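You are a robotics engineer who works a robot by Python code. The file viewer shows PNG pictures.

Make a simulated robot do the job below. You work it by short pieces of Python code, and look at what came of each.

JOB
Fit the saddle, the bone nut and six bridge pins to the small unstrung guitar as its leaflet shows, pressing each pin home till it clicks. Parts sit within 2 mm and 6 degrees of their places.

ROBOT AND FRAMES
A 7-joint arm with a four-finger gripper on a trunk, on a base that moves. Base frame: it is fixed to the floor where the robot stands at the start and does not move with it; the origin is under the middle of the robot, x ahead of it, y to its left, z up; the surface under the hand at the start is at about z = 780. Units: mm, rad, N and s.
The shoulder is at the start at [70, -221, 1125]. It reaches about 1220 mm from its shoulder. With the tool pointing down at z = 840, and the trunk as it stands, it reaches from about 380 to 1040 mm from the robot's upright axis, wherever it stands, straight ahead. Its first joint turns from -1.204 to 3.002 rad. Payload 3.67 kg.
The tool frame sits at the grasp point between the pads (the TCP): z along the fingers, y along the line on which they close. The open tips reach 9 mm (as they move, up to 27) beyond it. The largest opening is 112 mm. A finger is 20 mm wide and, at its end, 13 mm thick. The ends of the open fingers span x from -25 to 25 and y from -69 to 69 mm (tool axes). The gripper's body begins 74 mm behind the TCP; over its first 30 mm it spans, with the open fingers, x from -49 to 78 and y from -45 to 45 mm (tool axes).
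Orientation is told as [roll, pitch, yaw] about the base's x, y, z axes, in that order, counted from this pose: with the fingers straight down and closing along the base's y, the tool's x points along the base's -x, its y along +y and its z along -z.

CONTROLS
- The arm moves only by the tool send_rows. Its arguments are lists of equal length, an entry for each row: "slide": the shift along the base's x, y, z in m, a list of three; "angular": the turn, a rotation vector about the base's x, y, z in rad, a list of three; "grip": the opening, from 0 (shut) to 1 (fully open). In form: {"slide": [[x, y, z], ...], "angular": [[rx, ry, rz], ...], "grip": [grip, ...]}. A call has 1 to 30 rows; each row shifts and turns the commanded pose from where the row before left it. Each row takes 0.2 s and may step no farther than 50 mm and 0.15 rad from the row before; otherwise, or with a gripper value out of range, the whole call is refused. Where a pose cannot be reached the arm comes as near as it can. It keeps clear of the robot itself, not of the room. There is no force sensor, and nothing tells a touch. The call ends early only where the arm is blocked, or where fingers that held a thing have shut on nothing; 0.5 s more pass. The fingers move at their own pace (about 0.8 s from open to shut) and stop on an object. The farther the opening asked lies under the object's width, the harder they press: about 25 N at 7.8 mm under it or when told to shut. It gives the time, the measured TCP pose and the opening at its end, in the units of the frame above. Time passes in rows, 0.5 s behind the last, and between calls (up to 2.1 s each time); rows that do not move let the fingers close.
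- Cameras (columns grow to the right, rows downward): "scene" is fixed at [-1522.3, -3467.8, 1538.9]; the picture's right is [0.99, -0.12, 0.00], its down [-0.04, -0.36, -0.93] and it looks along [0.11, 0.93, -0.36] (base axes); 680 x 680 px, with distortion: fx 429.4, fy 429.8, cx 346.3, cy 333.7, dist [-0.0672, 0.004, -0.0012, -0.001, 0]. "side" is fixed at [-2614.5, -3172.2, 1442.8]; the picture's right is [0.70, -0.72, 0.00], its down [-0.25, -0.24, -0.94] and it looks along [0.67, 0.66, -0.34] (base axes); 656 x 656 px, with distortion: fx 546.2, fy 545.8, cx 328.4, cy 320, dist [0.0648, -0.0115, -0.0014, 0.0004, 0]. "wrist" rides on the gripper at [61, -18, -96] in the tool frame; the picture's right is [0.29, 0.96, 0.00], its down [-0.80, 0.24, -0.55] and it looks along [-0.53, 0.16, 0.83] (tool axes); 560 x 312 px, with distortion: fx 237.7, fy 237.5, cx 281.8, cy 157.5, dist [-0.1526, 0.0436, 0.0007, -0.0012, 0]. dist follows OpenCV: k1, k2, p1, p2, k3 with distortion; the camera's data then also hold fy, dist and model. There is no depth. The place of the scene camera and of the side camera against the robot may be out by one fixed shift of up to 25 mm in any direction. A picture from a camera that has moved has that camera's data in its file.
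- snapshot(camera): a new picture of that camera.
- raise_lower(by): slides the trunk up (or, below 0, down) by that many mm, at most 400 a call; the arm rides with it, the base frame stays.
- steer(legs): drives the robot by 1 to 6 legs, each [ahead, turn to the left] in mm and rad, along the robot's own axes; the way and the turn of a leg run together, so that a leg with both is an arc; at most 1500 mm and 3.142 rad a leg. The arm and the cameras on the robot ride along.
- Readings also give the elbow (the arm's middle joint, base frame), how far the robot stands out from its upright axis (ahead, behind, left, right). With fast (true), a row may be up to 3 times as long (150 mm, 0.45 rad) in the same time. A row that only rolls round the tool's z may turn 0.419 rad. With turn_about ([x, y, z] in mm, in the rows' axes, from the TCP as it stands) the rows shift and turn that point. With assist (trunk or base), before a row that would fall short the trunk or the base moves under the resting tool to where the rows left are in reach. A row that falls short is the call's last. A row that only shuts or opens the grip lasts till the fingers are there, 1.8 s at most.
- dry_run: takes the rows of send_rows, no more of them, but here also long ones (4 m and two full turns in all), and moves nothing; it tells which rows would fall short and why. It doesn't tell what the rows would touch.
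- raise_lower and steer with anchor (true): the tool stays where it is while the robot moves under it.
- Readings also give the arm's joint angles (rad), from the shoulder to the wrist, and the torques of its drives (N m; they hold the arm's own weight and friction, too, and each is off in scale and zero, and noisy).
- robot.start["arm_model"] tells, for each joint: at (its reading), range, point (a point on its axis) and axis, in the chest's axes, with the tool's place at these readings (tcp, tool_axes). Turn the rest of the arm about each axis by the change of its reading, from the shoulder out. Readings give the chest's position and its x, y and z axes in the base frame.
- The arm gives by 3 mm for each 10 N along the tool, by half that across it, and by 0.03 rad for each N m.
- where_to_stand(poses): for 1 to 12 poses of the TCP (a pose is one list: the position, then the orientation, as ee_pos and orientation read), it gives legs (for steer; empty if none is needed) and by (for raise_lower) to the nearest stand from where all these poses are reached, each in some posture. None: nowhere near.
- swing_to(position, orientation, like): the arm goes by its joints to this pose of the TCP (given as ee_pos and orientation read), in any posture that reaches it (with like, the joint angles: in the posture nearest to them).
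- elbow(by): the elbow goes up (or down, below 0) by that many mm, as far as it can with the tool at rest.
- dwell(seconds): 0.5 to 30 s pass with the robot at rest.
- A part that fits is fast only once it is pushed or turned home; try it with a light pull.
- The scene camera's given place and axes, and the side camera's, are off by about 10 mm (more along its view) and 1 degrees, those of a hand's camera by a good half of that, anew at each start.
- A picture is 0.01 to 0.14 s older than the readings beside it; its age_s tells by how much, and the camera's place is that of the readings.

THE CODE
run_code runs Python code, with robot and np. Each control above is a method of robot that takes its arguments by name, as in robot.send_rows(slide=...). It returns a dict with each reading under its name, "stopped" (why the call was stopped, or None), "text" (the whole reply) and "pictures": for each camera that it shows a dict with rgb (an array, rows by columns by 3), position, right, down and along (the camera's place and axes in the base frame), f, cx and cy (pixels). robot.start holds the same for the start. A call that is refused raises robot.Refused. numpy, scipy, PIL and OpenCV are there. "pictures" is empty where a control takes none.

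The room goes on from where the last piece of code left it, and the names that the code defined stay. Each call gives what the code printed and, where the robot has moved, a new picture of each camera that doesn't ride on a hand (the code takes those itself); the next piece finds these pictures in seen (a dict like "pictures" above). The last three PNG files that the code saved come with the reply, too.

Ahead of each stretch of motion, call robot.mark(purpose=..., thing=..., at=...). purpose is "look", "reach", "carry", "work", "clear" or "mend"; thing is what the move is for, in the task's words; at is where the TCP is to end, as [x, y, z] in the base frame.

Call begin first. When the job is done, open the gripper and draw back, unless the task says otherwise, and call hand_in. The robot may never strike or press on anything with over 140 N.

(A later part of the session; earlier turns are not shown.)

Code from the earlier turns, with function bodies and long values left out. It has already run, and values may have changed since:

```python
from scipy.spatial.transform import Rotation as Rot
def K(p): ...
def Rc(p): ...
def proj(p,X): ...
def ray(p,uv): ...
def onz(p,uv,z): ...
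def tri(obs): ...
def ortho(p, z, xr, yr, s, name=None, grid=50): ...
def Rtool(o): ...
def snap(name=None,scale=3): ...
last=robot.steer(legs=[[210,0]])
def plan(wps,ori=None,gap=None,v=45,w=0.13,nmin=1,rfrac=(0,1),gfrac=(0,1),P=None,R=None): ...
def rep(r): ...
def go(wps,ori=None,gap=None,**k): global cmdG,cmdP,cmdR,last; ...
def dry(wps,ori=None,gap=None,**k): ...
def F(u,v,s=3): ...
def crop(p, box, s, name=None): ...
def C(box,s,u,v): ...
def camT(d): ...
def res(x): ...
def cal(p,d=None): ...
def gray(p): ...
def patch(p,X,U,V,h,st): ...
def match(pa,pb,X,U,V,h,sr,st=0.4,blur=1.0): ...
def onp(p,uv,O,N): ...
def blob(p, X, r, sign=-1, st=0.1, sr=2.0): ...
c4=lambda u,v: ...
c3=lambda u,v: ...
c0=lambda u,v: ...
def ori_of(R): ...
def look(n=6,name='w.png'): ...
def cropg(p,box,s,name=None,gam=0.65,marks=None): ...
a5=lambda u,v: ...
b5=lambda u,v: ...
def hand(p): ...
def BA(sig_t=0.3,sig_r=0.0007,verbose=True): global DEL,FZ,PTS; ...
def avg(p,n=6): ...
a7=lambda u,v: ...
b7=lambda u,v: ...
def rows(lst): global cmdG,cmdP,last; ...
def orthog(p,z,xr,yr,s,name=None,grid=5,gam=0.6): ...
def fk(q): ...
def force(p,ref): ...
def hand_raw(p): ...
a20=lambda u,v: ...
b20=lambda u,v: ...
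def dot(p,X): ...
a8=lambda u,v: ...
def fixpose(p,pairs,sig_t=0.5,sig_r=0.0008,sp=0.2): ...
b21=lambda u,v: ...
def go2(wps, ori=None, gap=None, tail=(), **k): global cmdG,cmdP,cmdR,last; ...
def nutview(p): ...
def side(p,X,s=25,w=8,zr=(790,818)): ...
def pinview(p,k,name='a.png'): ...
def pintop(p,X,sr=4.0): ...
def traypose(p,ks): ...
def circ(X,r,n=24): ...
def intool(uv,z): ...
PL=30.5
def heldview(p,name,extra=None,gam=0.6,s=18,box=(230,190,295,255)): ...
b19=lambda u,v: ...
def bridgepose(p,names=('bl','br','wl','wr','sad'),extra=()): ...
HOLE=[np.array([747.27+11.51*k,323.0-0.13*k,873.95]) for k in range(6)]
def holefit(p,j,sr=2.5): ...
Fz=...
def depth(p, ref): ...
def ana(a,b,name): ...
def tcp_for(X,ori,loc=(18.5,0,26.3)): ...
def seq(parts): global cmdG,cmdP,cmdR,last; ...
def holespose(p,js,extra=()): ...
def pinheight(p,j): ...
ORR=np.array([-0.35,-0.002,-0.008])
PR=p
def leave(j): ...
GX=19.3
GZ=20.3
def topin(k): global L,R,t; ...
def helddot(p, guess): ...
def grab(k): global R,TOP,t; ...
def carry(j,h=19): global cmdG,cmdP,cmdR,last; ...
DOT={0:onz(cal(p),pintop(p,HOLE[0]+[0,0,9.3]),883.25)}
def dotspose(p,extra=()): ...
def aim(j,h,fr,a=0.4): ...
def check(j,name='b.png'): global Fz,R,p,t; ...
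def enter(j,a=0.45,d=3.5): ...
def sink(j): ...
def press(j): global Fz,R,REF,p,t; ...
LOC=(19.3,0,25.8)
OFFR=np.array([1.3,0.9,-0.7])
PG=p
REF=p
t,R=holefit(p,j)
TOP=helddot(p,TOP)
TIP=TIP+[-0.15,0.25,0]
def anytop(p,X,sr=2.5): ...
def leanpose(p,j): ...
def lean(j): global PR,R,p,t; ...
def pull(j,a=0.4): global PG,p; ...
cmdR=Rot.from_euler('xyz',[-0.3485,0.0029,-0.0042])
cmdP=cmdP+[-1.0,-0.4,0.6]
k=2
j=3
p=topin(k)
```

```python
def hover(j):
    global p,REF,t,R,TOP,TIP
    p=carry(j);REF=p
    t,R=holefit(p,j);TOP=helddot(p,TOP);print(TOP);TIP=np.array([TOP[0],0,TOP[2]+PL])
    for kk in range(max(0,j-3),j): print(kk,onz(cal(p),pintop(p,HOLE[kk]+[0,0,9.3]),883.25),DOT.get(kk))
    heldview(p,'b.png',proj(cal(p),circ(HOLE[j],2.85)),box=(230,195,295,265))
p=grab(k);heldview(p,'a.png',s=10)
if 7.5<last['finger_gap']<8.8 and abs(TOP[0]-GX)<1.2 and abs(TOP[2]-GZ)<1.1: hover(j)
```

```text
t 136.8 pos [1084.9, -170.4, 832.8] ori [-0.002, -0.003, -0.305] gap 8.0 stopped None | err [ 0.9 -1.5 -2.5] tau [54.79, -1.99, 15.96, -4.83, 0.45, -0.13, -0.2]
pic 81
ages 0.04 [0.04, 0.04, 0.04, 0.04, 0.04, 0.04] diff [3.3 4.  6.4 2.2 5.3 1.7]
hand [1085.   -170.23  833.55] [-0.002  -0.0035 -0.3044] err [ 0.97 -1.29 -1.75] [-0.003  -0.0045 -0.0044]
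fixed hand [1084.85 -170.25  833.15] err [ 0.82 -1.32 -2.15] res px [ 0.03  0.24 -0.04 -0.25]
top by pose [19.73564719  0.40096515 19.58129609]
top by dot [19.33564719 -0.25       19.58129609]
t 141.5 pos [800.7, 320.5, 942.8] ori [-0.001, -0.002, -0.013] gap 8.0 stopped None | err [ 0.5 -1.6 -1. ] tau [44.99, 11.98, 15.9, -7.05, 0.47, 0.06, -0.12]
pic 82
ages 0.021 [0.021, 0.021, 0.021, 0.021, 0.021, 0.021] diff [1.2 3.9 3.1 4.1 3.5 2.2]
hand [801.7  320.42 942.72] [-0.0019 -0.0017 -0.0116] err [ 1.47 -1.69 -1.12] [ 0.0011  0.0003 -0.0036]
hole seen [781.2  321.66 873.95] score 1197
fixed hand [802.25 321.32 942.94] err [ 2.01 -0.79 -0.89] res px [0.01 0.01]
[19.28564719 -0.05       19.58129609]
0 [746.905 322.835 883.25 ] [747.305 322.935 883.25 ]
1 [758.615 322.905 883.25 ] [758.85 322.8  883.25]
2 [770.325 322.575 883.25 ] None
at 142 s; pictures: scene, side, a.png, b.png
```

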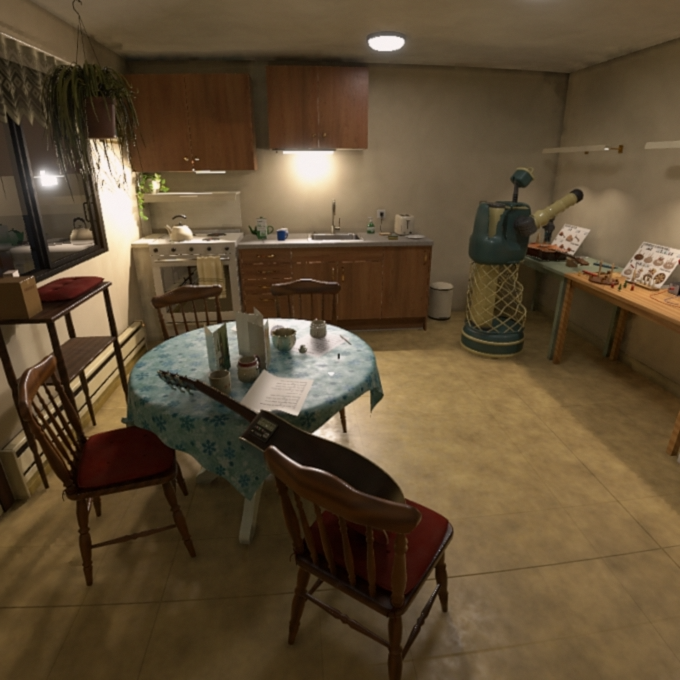

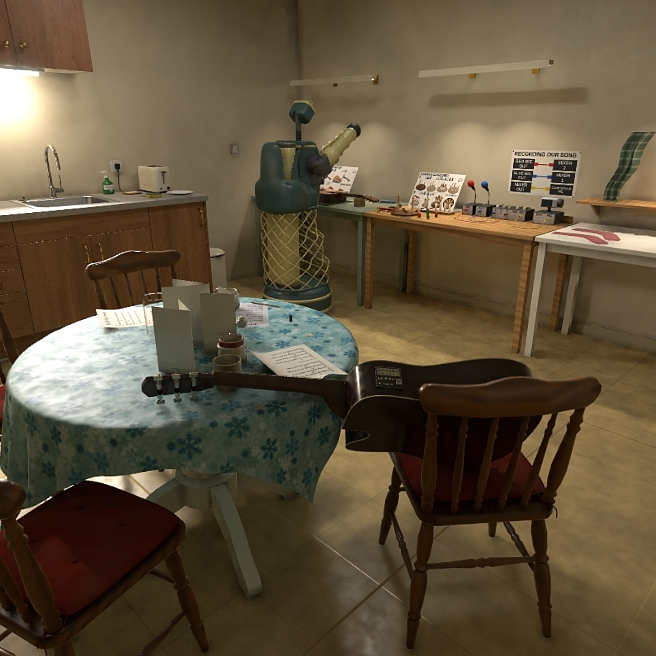

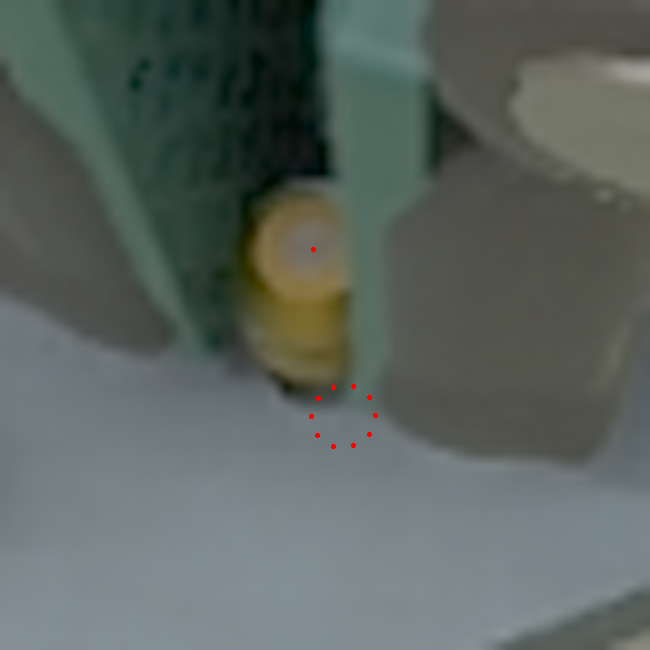

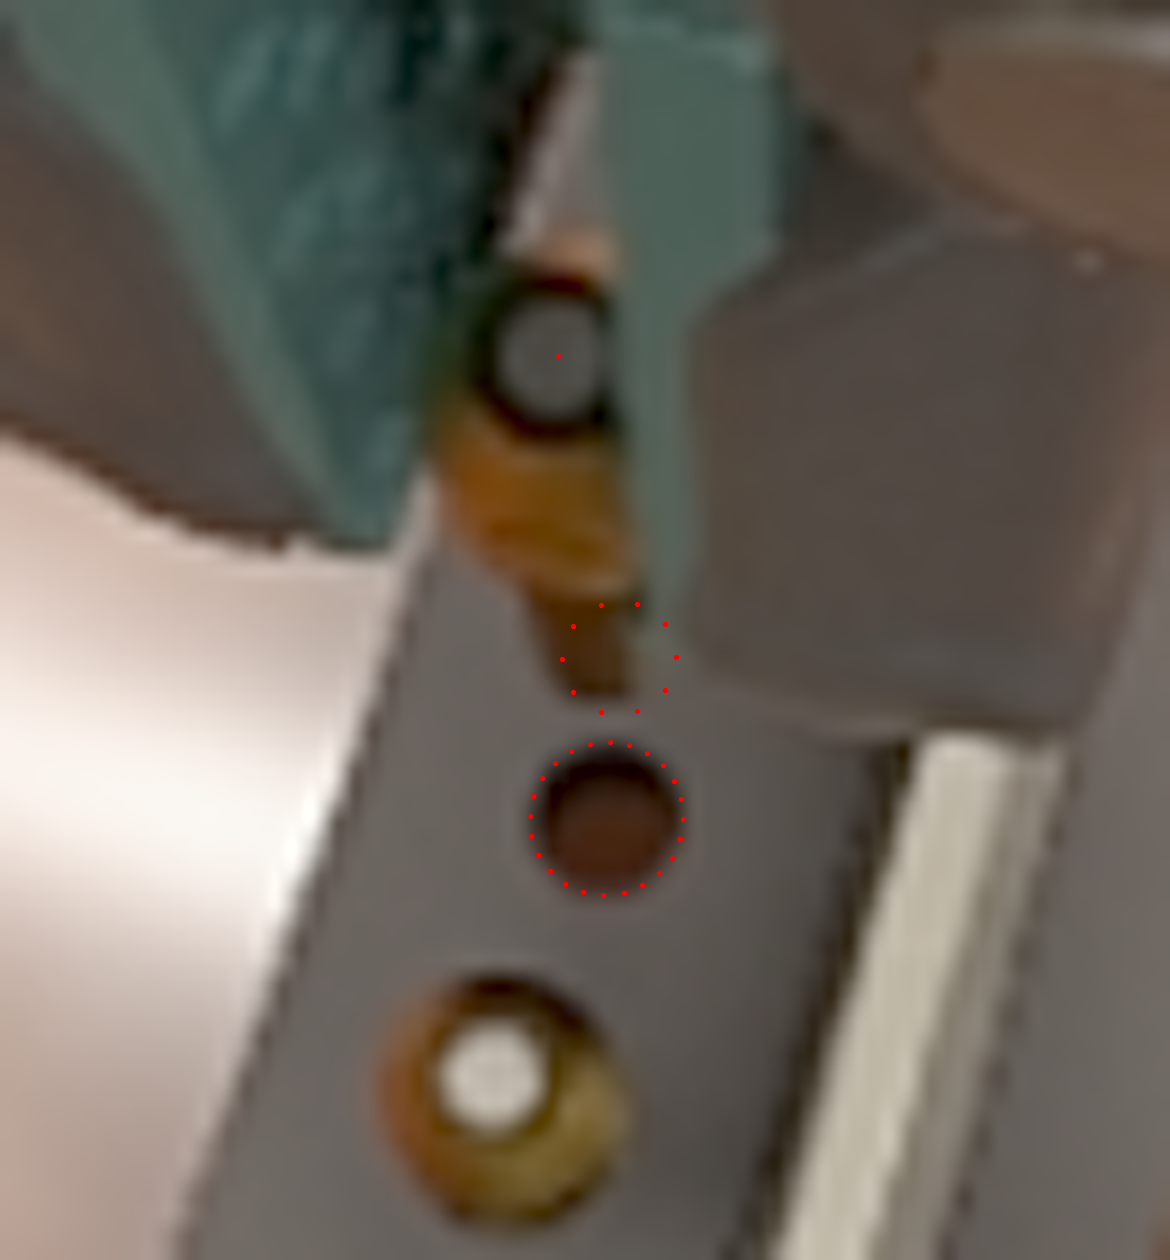

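```python
cmdP=cmdP+[0.1,-0.9,-0.1]
DOT[2]=np.array([770.38,322.6,883.25]);TIP=TIP+[-0.3,0.35,0]
aim(j,2.2,(.25,.35,.27,.13));check(j)
```

```text
t 142.6 pos [799.6, 321.7, 925.3] ori [-0.001, -0.002, -0.013] gap 8.0 stopped None | err [ 0.2 -0.1 -1.8] tau [44.2, 12.5, 15.36, -5.74, 0.38, -0.06, -0.05]
pic 83
ages 0.041 [0.041, 0.041, 0.041, 0.041, 0.041, 0.041] diff [1.3 3.  2.6 3.1 2.5 1.4]
hand [798.94 321.67 926.08] [-0.0017 -0.0018 -0.0125] err [-0.46 -0.11 -0.98] [ 0.0013  0.0002 -0.0045]
fixed hand [799.59 321.91 925.82] err [ 0.2   0.12 -1.24] res px [-0.07  0.    0.1   0.1  -0.03 -0.09]
F [0.6 1.2 1.2] tip-hole [-1.1  -0.2   1.75]
at 143 s; pictures: scene, side, b.png
```

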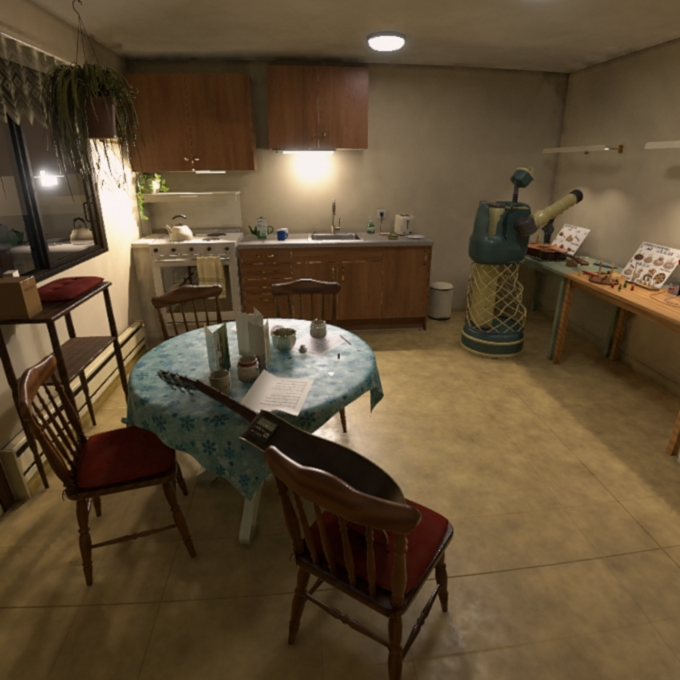

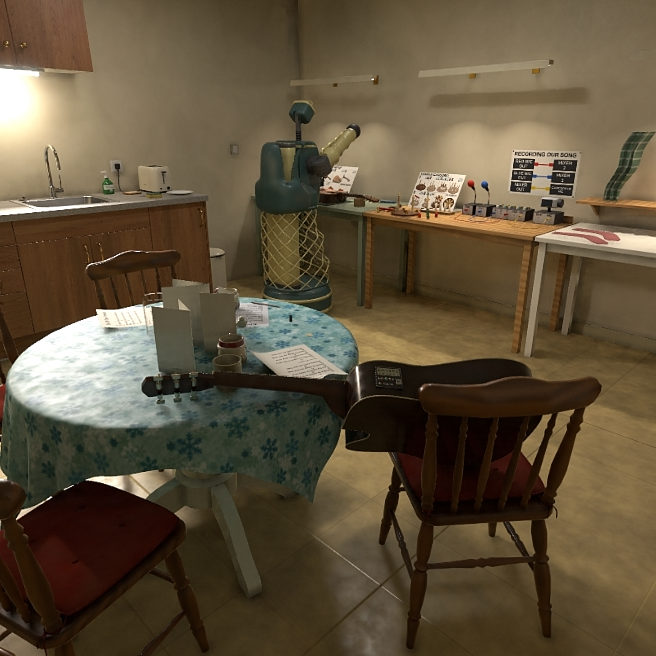

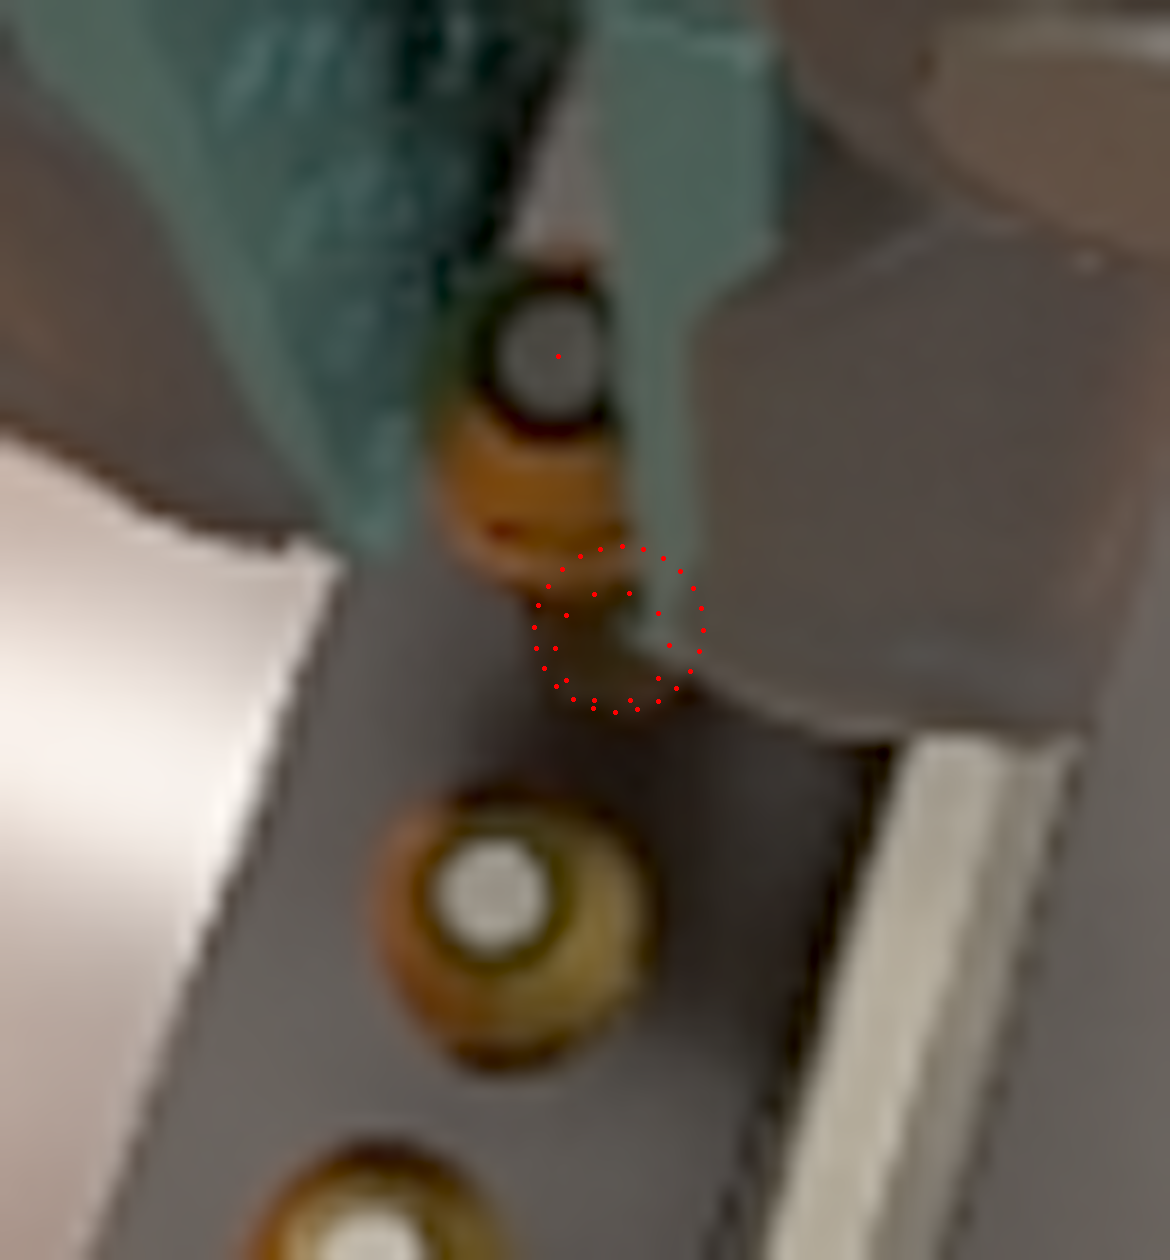

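```python
enter(j,a=0.5);check(j,'a.png')
if Fz[2]<3.5 and (t+R@TIP-HOLE[j])[2]<-2.3:
    sink(j);check(j,None);pinheight(p,j)
    cropg(p,(215,175,305,265),12,'b.png',gam=0.6,marks=proj(cal(p),[HOLE[j]+[0,0,z] for z in(0,9.3,15)]))
```

```text
t 143.9 pos [800.4, 321.5, 920.0] ori [-0.001, -0.002, -0.013] gap 8.0 stopped None | err [ 0.3 -0.3 -1.6] tau [45.2, 11.96, 16.16, -5.93, 0.48, 0.0, -0.04]
pic 84
ages 0.045 [0.045, 0.045, 0.045, 0.045, 0.045, 0.045] diff [2.4 1.4 1.3 1.9 2.8 1.3]
hand [800.38 321.28 920.21] [-0.0018 -0.0024 -0.0122] err [ 0.25 -0.51 -1.38] [ 0.0012 -0.0004 -0.0042]
fixed hand [800.34 321.75 919.93] err [ 0.21 -0.05 -1.66] res px [ 0.05  0.03  0.04  0.08 -0.09 -0.11]
F [ 1.2  0.7 -0.3] tip-hole [-0.32 -0.37 -4.15]
t 146.0 pos [797.8, 323.3, 919.4] ori [-0.002, -0.002, -0.004] gap 14.7 stopped None | err [-1.8  1.1 -1.4] tau [44.36, 12.89, 15.52, -6.49, 0.59, -0.27, -0.04]
pic 85
ages 0.036 [0.036, 0.036, 0.036, 0.036, 0.036, 0.036] diff [2.9 1.3 3.3 1.8 6.  1.1]
hand [797.54 322.66 919.38] [-0.0019 -0.0017 -0.0029] err [-2.06  0.45 -1.42] [0.0011 0.0003 0.0051]
fixed hand [798.53 322.61 919.06] err [-1.07  0.4  -1.74] res px [-0.11  0.13  0.18 -0.15 -0.08  0.04]
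F [0.5 1.7 0.2] tip-hole [-2.16  0.31 -5.01]
pin 3 top above bridge 15.0 miss px 1.13
at 146 s; pictures: scene, side, a.png, b.png
```

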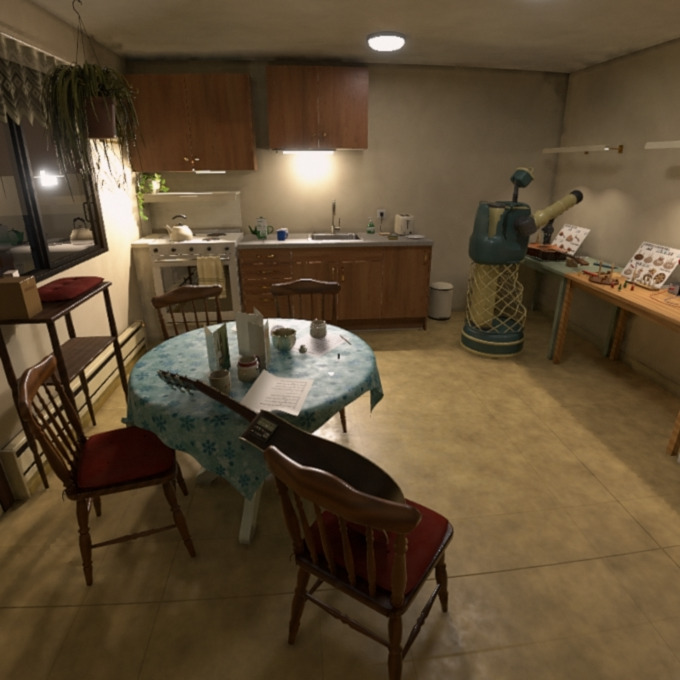

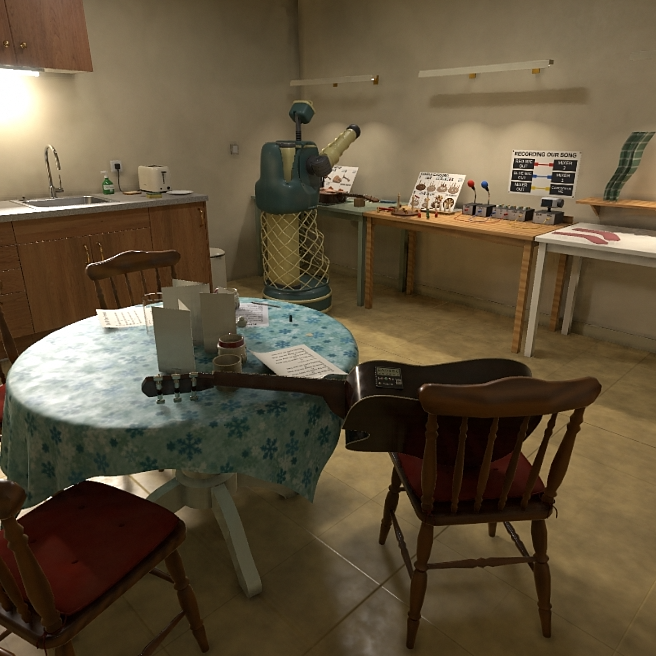

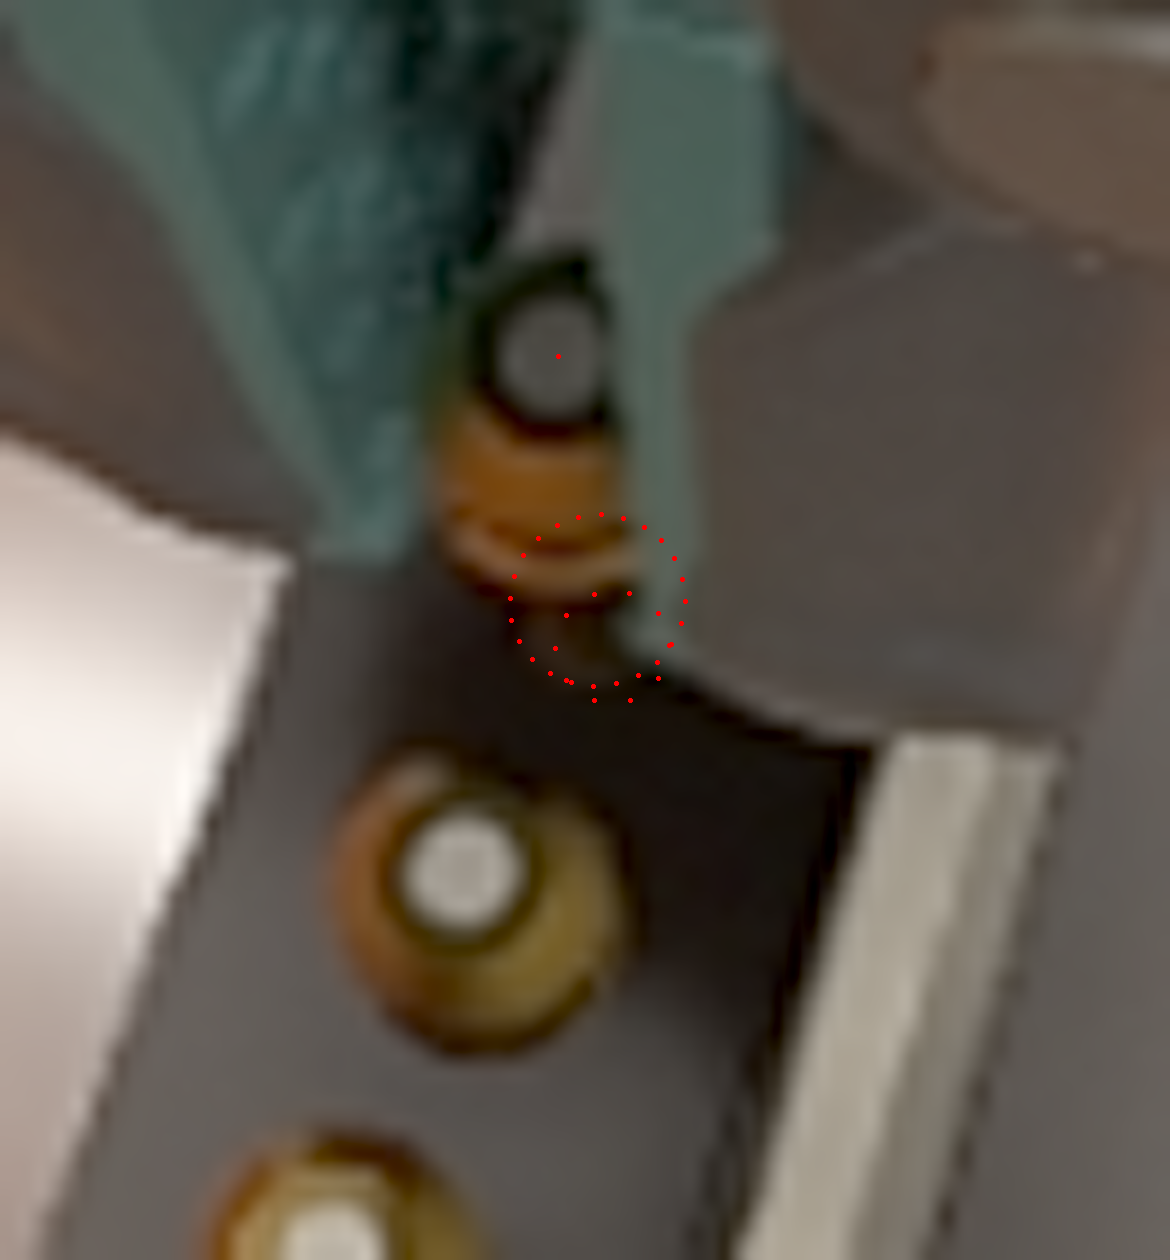

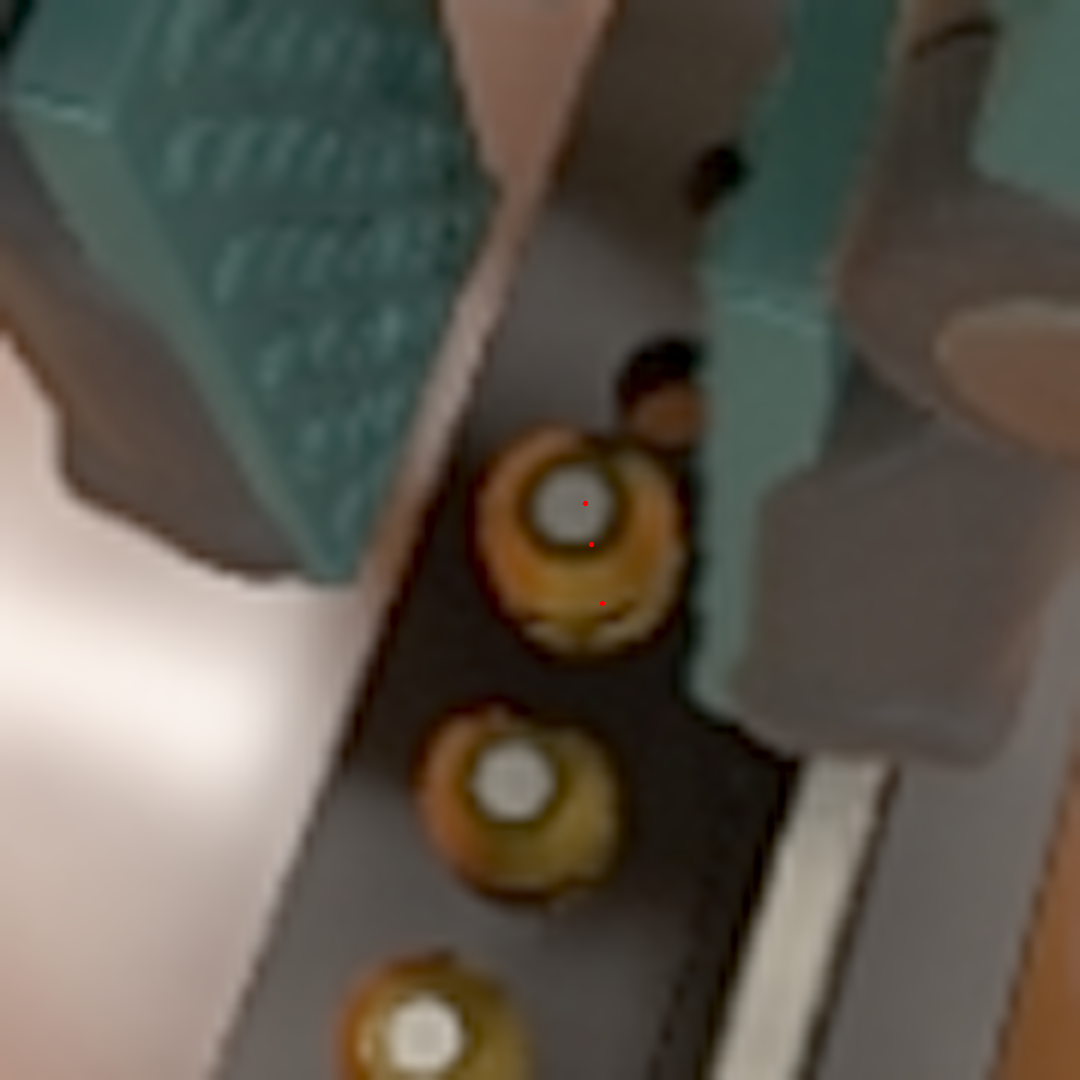

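```python
cmdP=cmdP+[-0.7,-0.1,-0.3]
press(j)
if t[2]<911 and Fz[2]>13: lean(j)
```

```text
t 147.9 pos [802.2, 321.6, 909.3] ori [0.004, 0.007, -0.005] gap 0.0 stopped None | err [ 2.1 -0.7  7.6] tau [34.59, 7.12, 8.2, 0.84, 0.78, -0.65, -0.08]
pic 86
ages 0.041 [0.041, 0.041, 0.041, 0.041, 0.041, 0.041] diff [3.9 3.  5.  1.2 2.  3.8]
hand [801.92 321.58 908.95] [ 0.0032  0.0063 -0.0048] err [ 1.82 -0.68  7.25] [0.0062 0.0083 0.0032]
fixed hand [801.52 322.15 909.66] err [ 1.42 -0.11  7.96] res px [-0.04 -0.09  0.14  0.05 -0.08  0.05]
F [ 3.7  2.  18.8] fk z 910.8544036336812
t 149.4 pos [801.8, 331.4, 911.9] ori [-0.351, -0.003, -0.008] gap 13.9 stopped None | err [2.  0.6 1. ] tau [41.89, 15.48, 13.08, -6.55, 0.39, -0.68, -0.04]
pic 87
ages 0.029 [0.029, 0.029, 0.029, 0.029, 0.029, 0.029] diff [1.1 3.  4.8 2.2 5.  1.8]
hand [801.88 331.28 911.11] [-0.3494 -0.0036 -0.0084] err [2.06 0.48 0.18] [ 0.0006 -0.0016 -0.0004]
fixed hand [801.37 332.27 910.69] err [ 1.54  1.47 -0.24] res px [-0.2  -0.06  0.29  0.04]
pin 3 top above bridge 7.7 miss px 0.46
tips-hole [ 0.28  0.99 12.42]
at 149 s; pictures: scene, side, a.png
```

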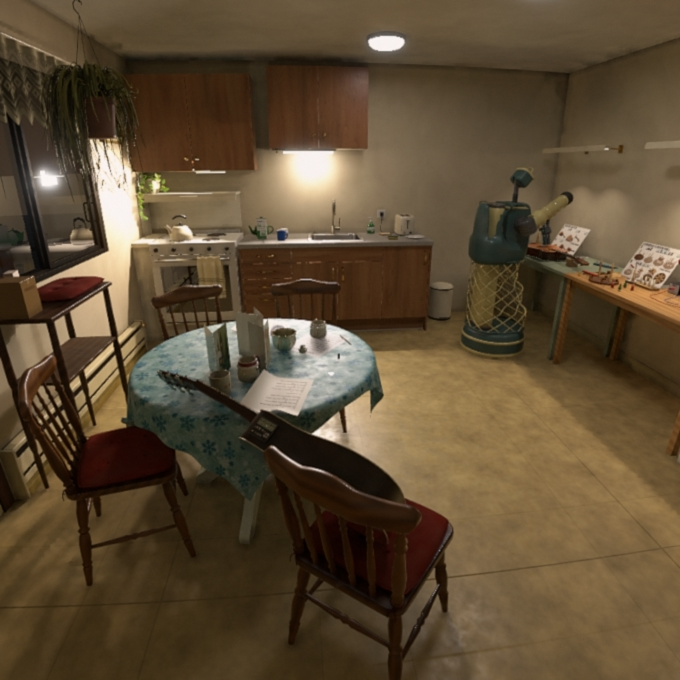

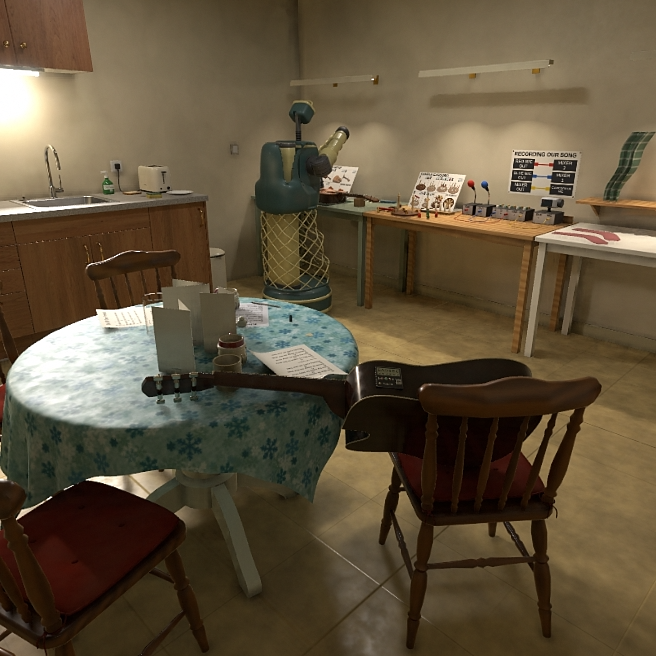

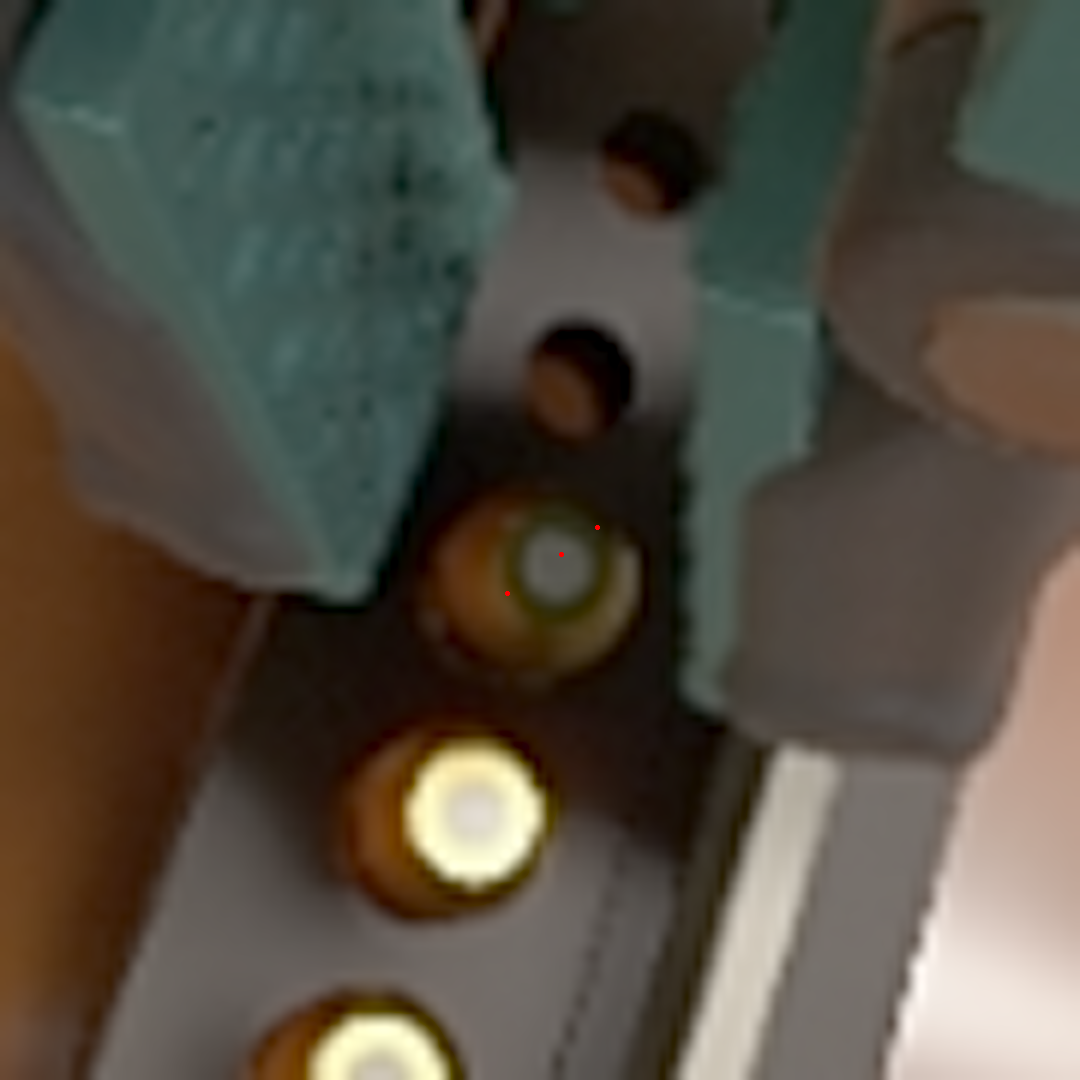

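```python
def resync(p):
    global cmdP,cmdR
    cmdP=0.5*(np.array(last['ee_pos'])+hand(p)[0])+[-1.2,-1.0,0.3];cmdR=Rot.from_euler('xyz',0.5*(np.array(last['orientation'])+ori_of(hand(p)[1])))
def pull(j,a=0.4,up=2.7):
    global p,PG
    TG=tcp_for(HOLE[j]+[0,-0.2,4.9],ORR,LOC);e=OFFR+a*((t-cmdP)-OFFR);e[2]=OFFR[2]
    robot.mark(purpose="work",thing="bridge pin",at=TG.round().tolist())
    seq([(TG-e,None,None,(.5,.3,.2)),(None,None,None,(1,)),(None,None,3,(.5,.5))])
    p=look(name=None);print('F',np.round(force(p,PR),1));PG=p
    if last['stopped']: resync(p)
    cropg(p,(215,175,305,265),8,'a.png',gam=0.6)
    if last['finger_gap']>6:
        rows([([0,0,up],None)])
        p=look(name=None);print('F',np.round(force(p,PR),1),'dF',np.round(force(p,PG),1))
        if last['stopped']: resync(p)
        cropg(p,(215,175,305,265),8,'b.png',gam=0.6)
pull(j)
```

```text
t 150.9 pos [801.9, 331.7, 904.2] ori [-0.351, -0.002, -0.006] gap 8.0 stopped None | err [2.2 1.7 0.4] tau [40.76, 15.0, 12.56, -7.3, 0.45, -0.29, -0.07]
pic 88
ages 0.018 [0.018, 0.018, 0.018, 0.018, 0.018, 0.018] diff [4.6 3.8 4.1 1.5 1.1 4.6]
hand [801.62 331.63 904.39] [-0.3515 -0.0023 -0.0065] err [1.89 1.66 0.57] [-0.0015 -0.0003  0.0015]
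F [-1.  -1.4  1.8]
t 151.4 pos [800.8, 332.1, 905.7] ori [-0.351, -0.003, -0.006] gap 6.7 stopped None | err [ 1.1  2.1 -0.8] tau [41.5, 14.7, 12.72, -6.52, 0.31, -0.53, -0.13]
pic 89
ages 0.019 [0.019, 0.019, 0.019, 0.019, 0.019, 0.019] diff [2.3 2.7 1.8 1.9 4.5 1.1]
hand [800.69 331.85 905.93] [-0.3499 -0.003  -0.0064] err [ 0.97  1.88 -0.59] [ 0.0001 -0.001   0.0016]
F [-0.3 -0.5  1.2] dF [ 0.8  0.9 -0.7]
at 151 s; pictures: scene, side, a.png, b.png
```

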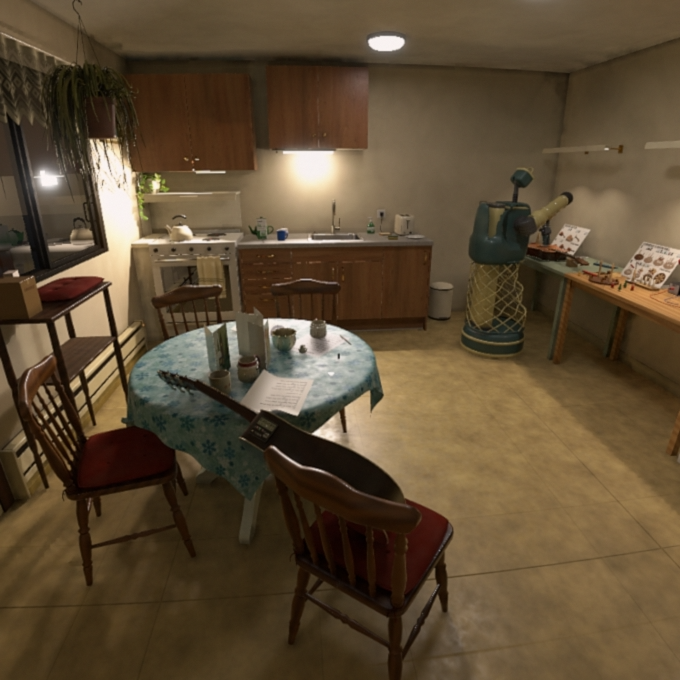

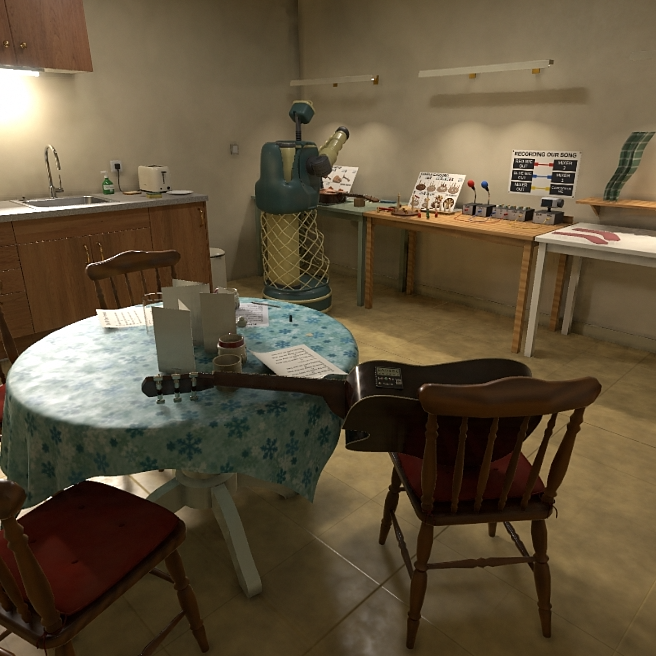

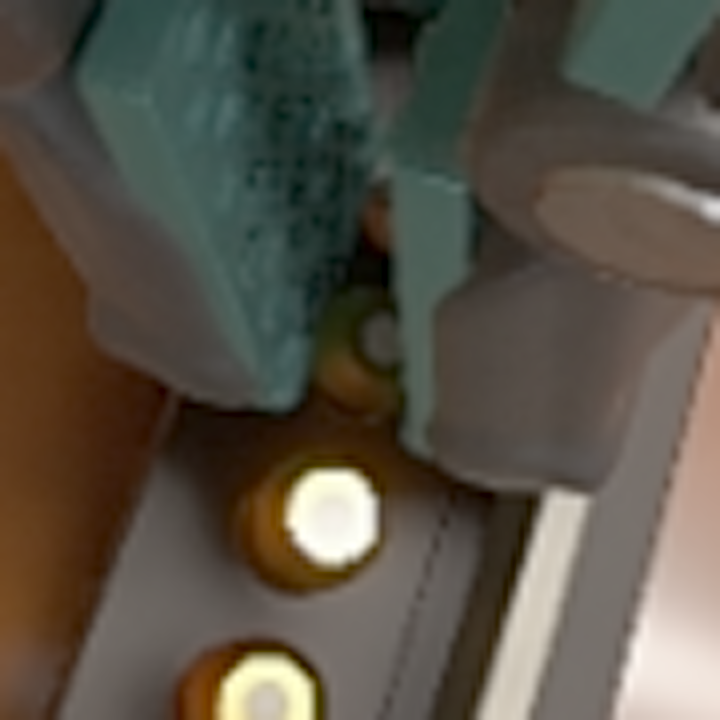

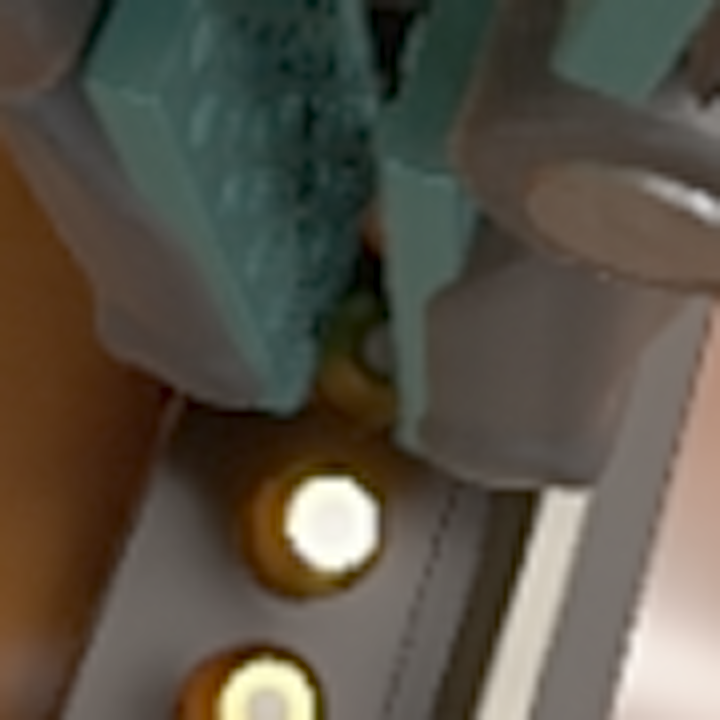

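```python
cmdP=cmdP+[0.2,0.3,0.3]
p=leave(j)
uv=pintop(p,HOLE[j]+[0,0,10],sr=2.5)
if np.linalg.norm(uv-proj(cal(p),HOLE[j]+[0,0,9.3]))<1.0:
    k=1;j=4
    p=topin(k)
```

```text
t 152.9 pos [799.6, 334.2, 928.6] ori [-0.349, -0.004, -0.009] gap 18.2 stopped None | err [-0.3 -0.1 -0.2] tau [43.07, 15.98, 12.84, -7.74, 0.54, -0.75, -0.13]
pic 90
ages 0.024 [0.024, 0.024, 0.024, 0.024, 0.024, 0.024] diff [3.  1.1 1.2 4.  4.1 3.6]
hand [799.57 334.66 927.82] [-0.3489 -0.0043 -0.0078] err [-0.36  0.38 -1.  ] [ 0.0011 -0.0023  0.0002]
fixed hand [799.88 335.03 927.78] err [-0.05  0.76 -1.05] res px [-0.08  0.05  0.1  -0.03]
pin 0 top above bridge 6.1 miss px 0.96
pin 1 top above bridge 14.0 miss px 1.61
pin 2 top above bridge 9.2 miss px 0.3
pin 3 top above bridge 8.7 miss px 0.05
t 157.2 pos [1076.3, -144.1, 844.3] ori [-0.001, -0.004, -0.296] gap 18.2 stopped None | err [ 1.6 -1.1 -2.2] tau [53.52, -1.46, 16.51, -5.69, 0.48, -0.04, -0.06]
pic 91
ages 0.038 [0.038, 0.038, 0.038, 0.038, 0.038, 0.038] diff [2.5 2.2 1.7 1.3 2.  2.2]
hand [1075.88 -144.15  845.02] [-0.0006 -0.0041 -0.296 ] err [ 1.14 -1.17 -1.48] [-0.0016 -0.0051  0.004 ]
fixed hand [1075.69 -143.59  844.84] err [ 0.95 -0.61 -1.66] res px [ 0.02  0.15 -0.01 -0.16]
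pin top seen [1056.84 -137.75  813.5 ] in tool [19.86  0.09 31.26]
at 157 s; pictures: scene, side, a.png, b.png
```

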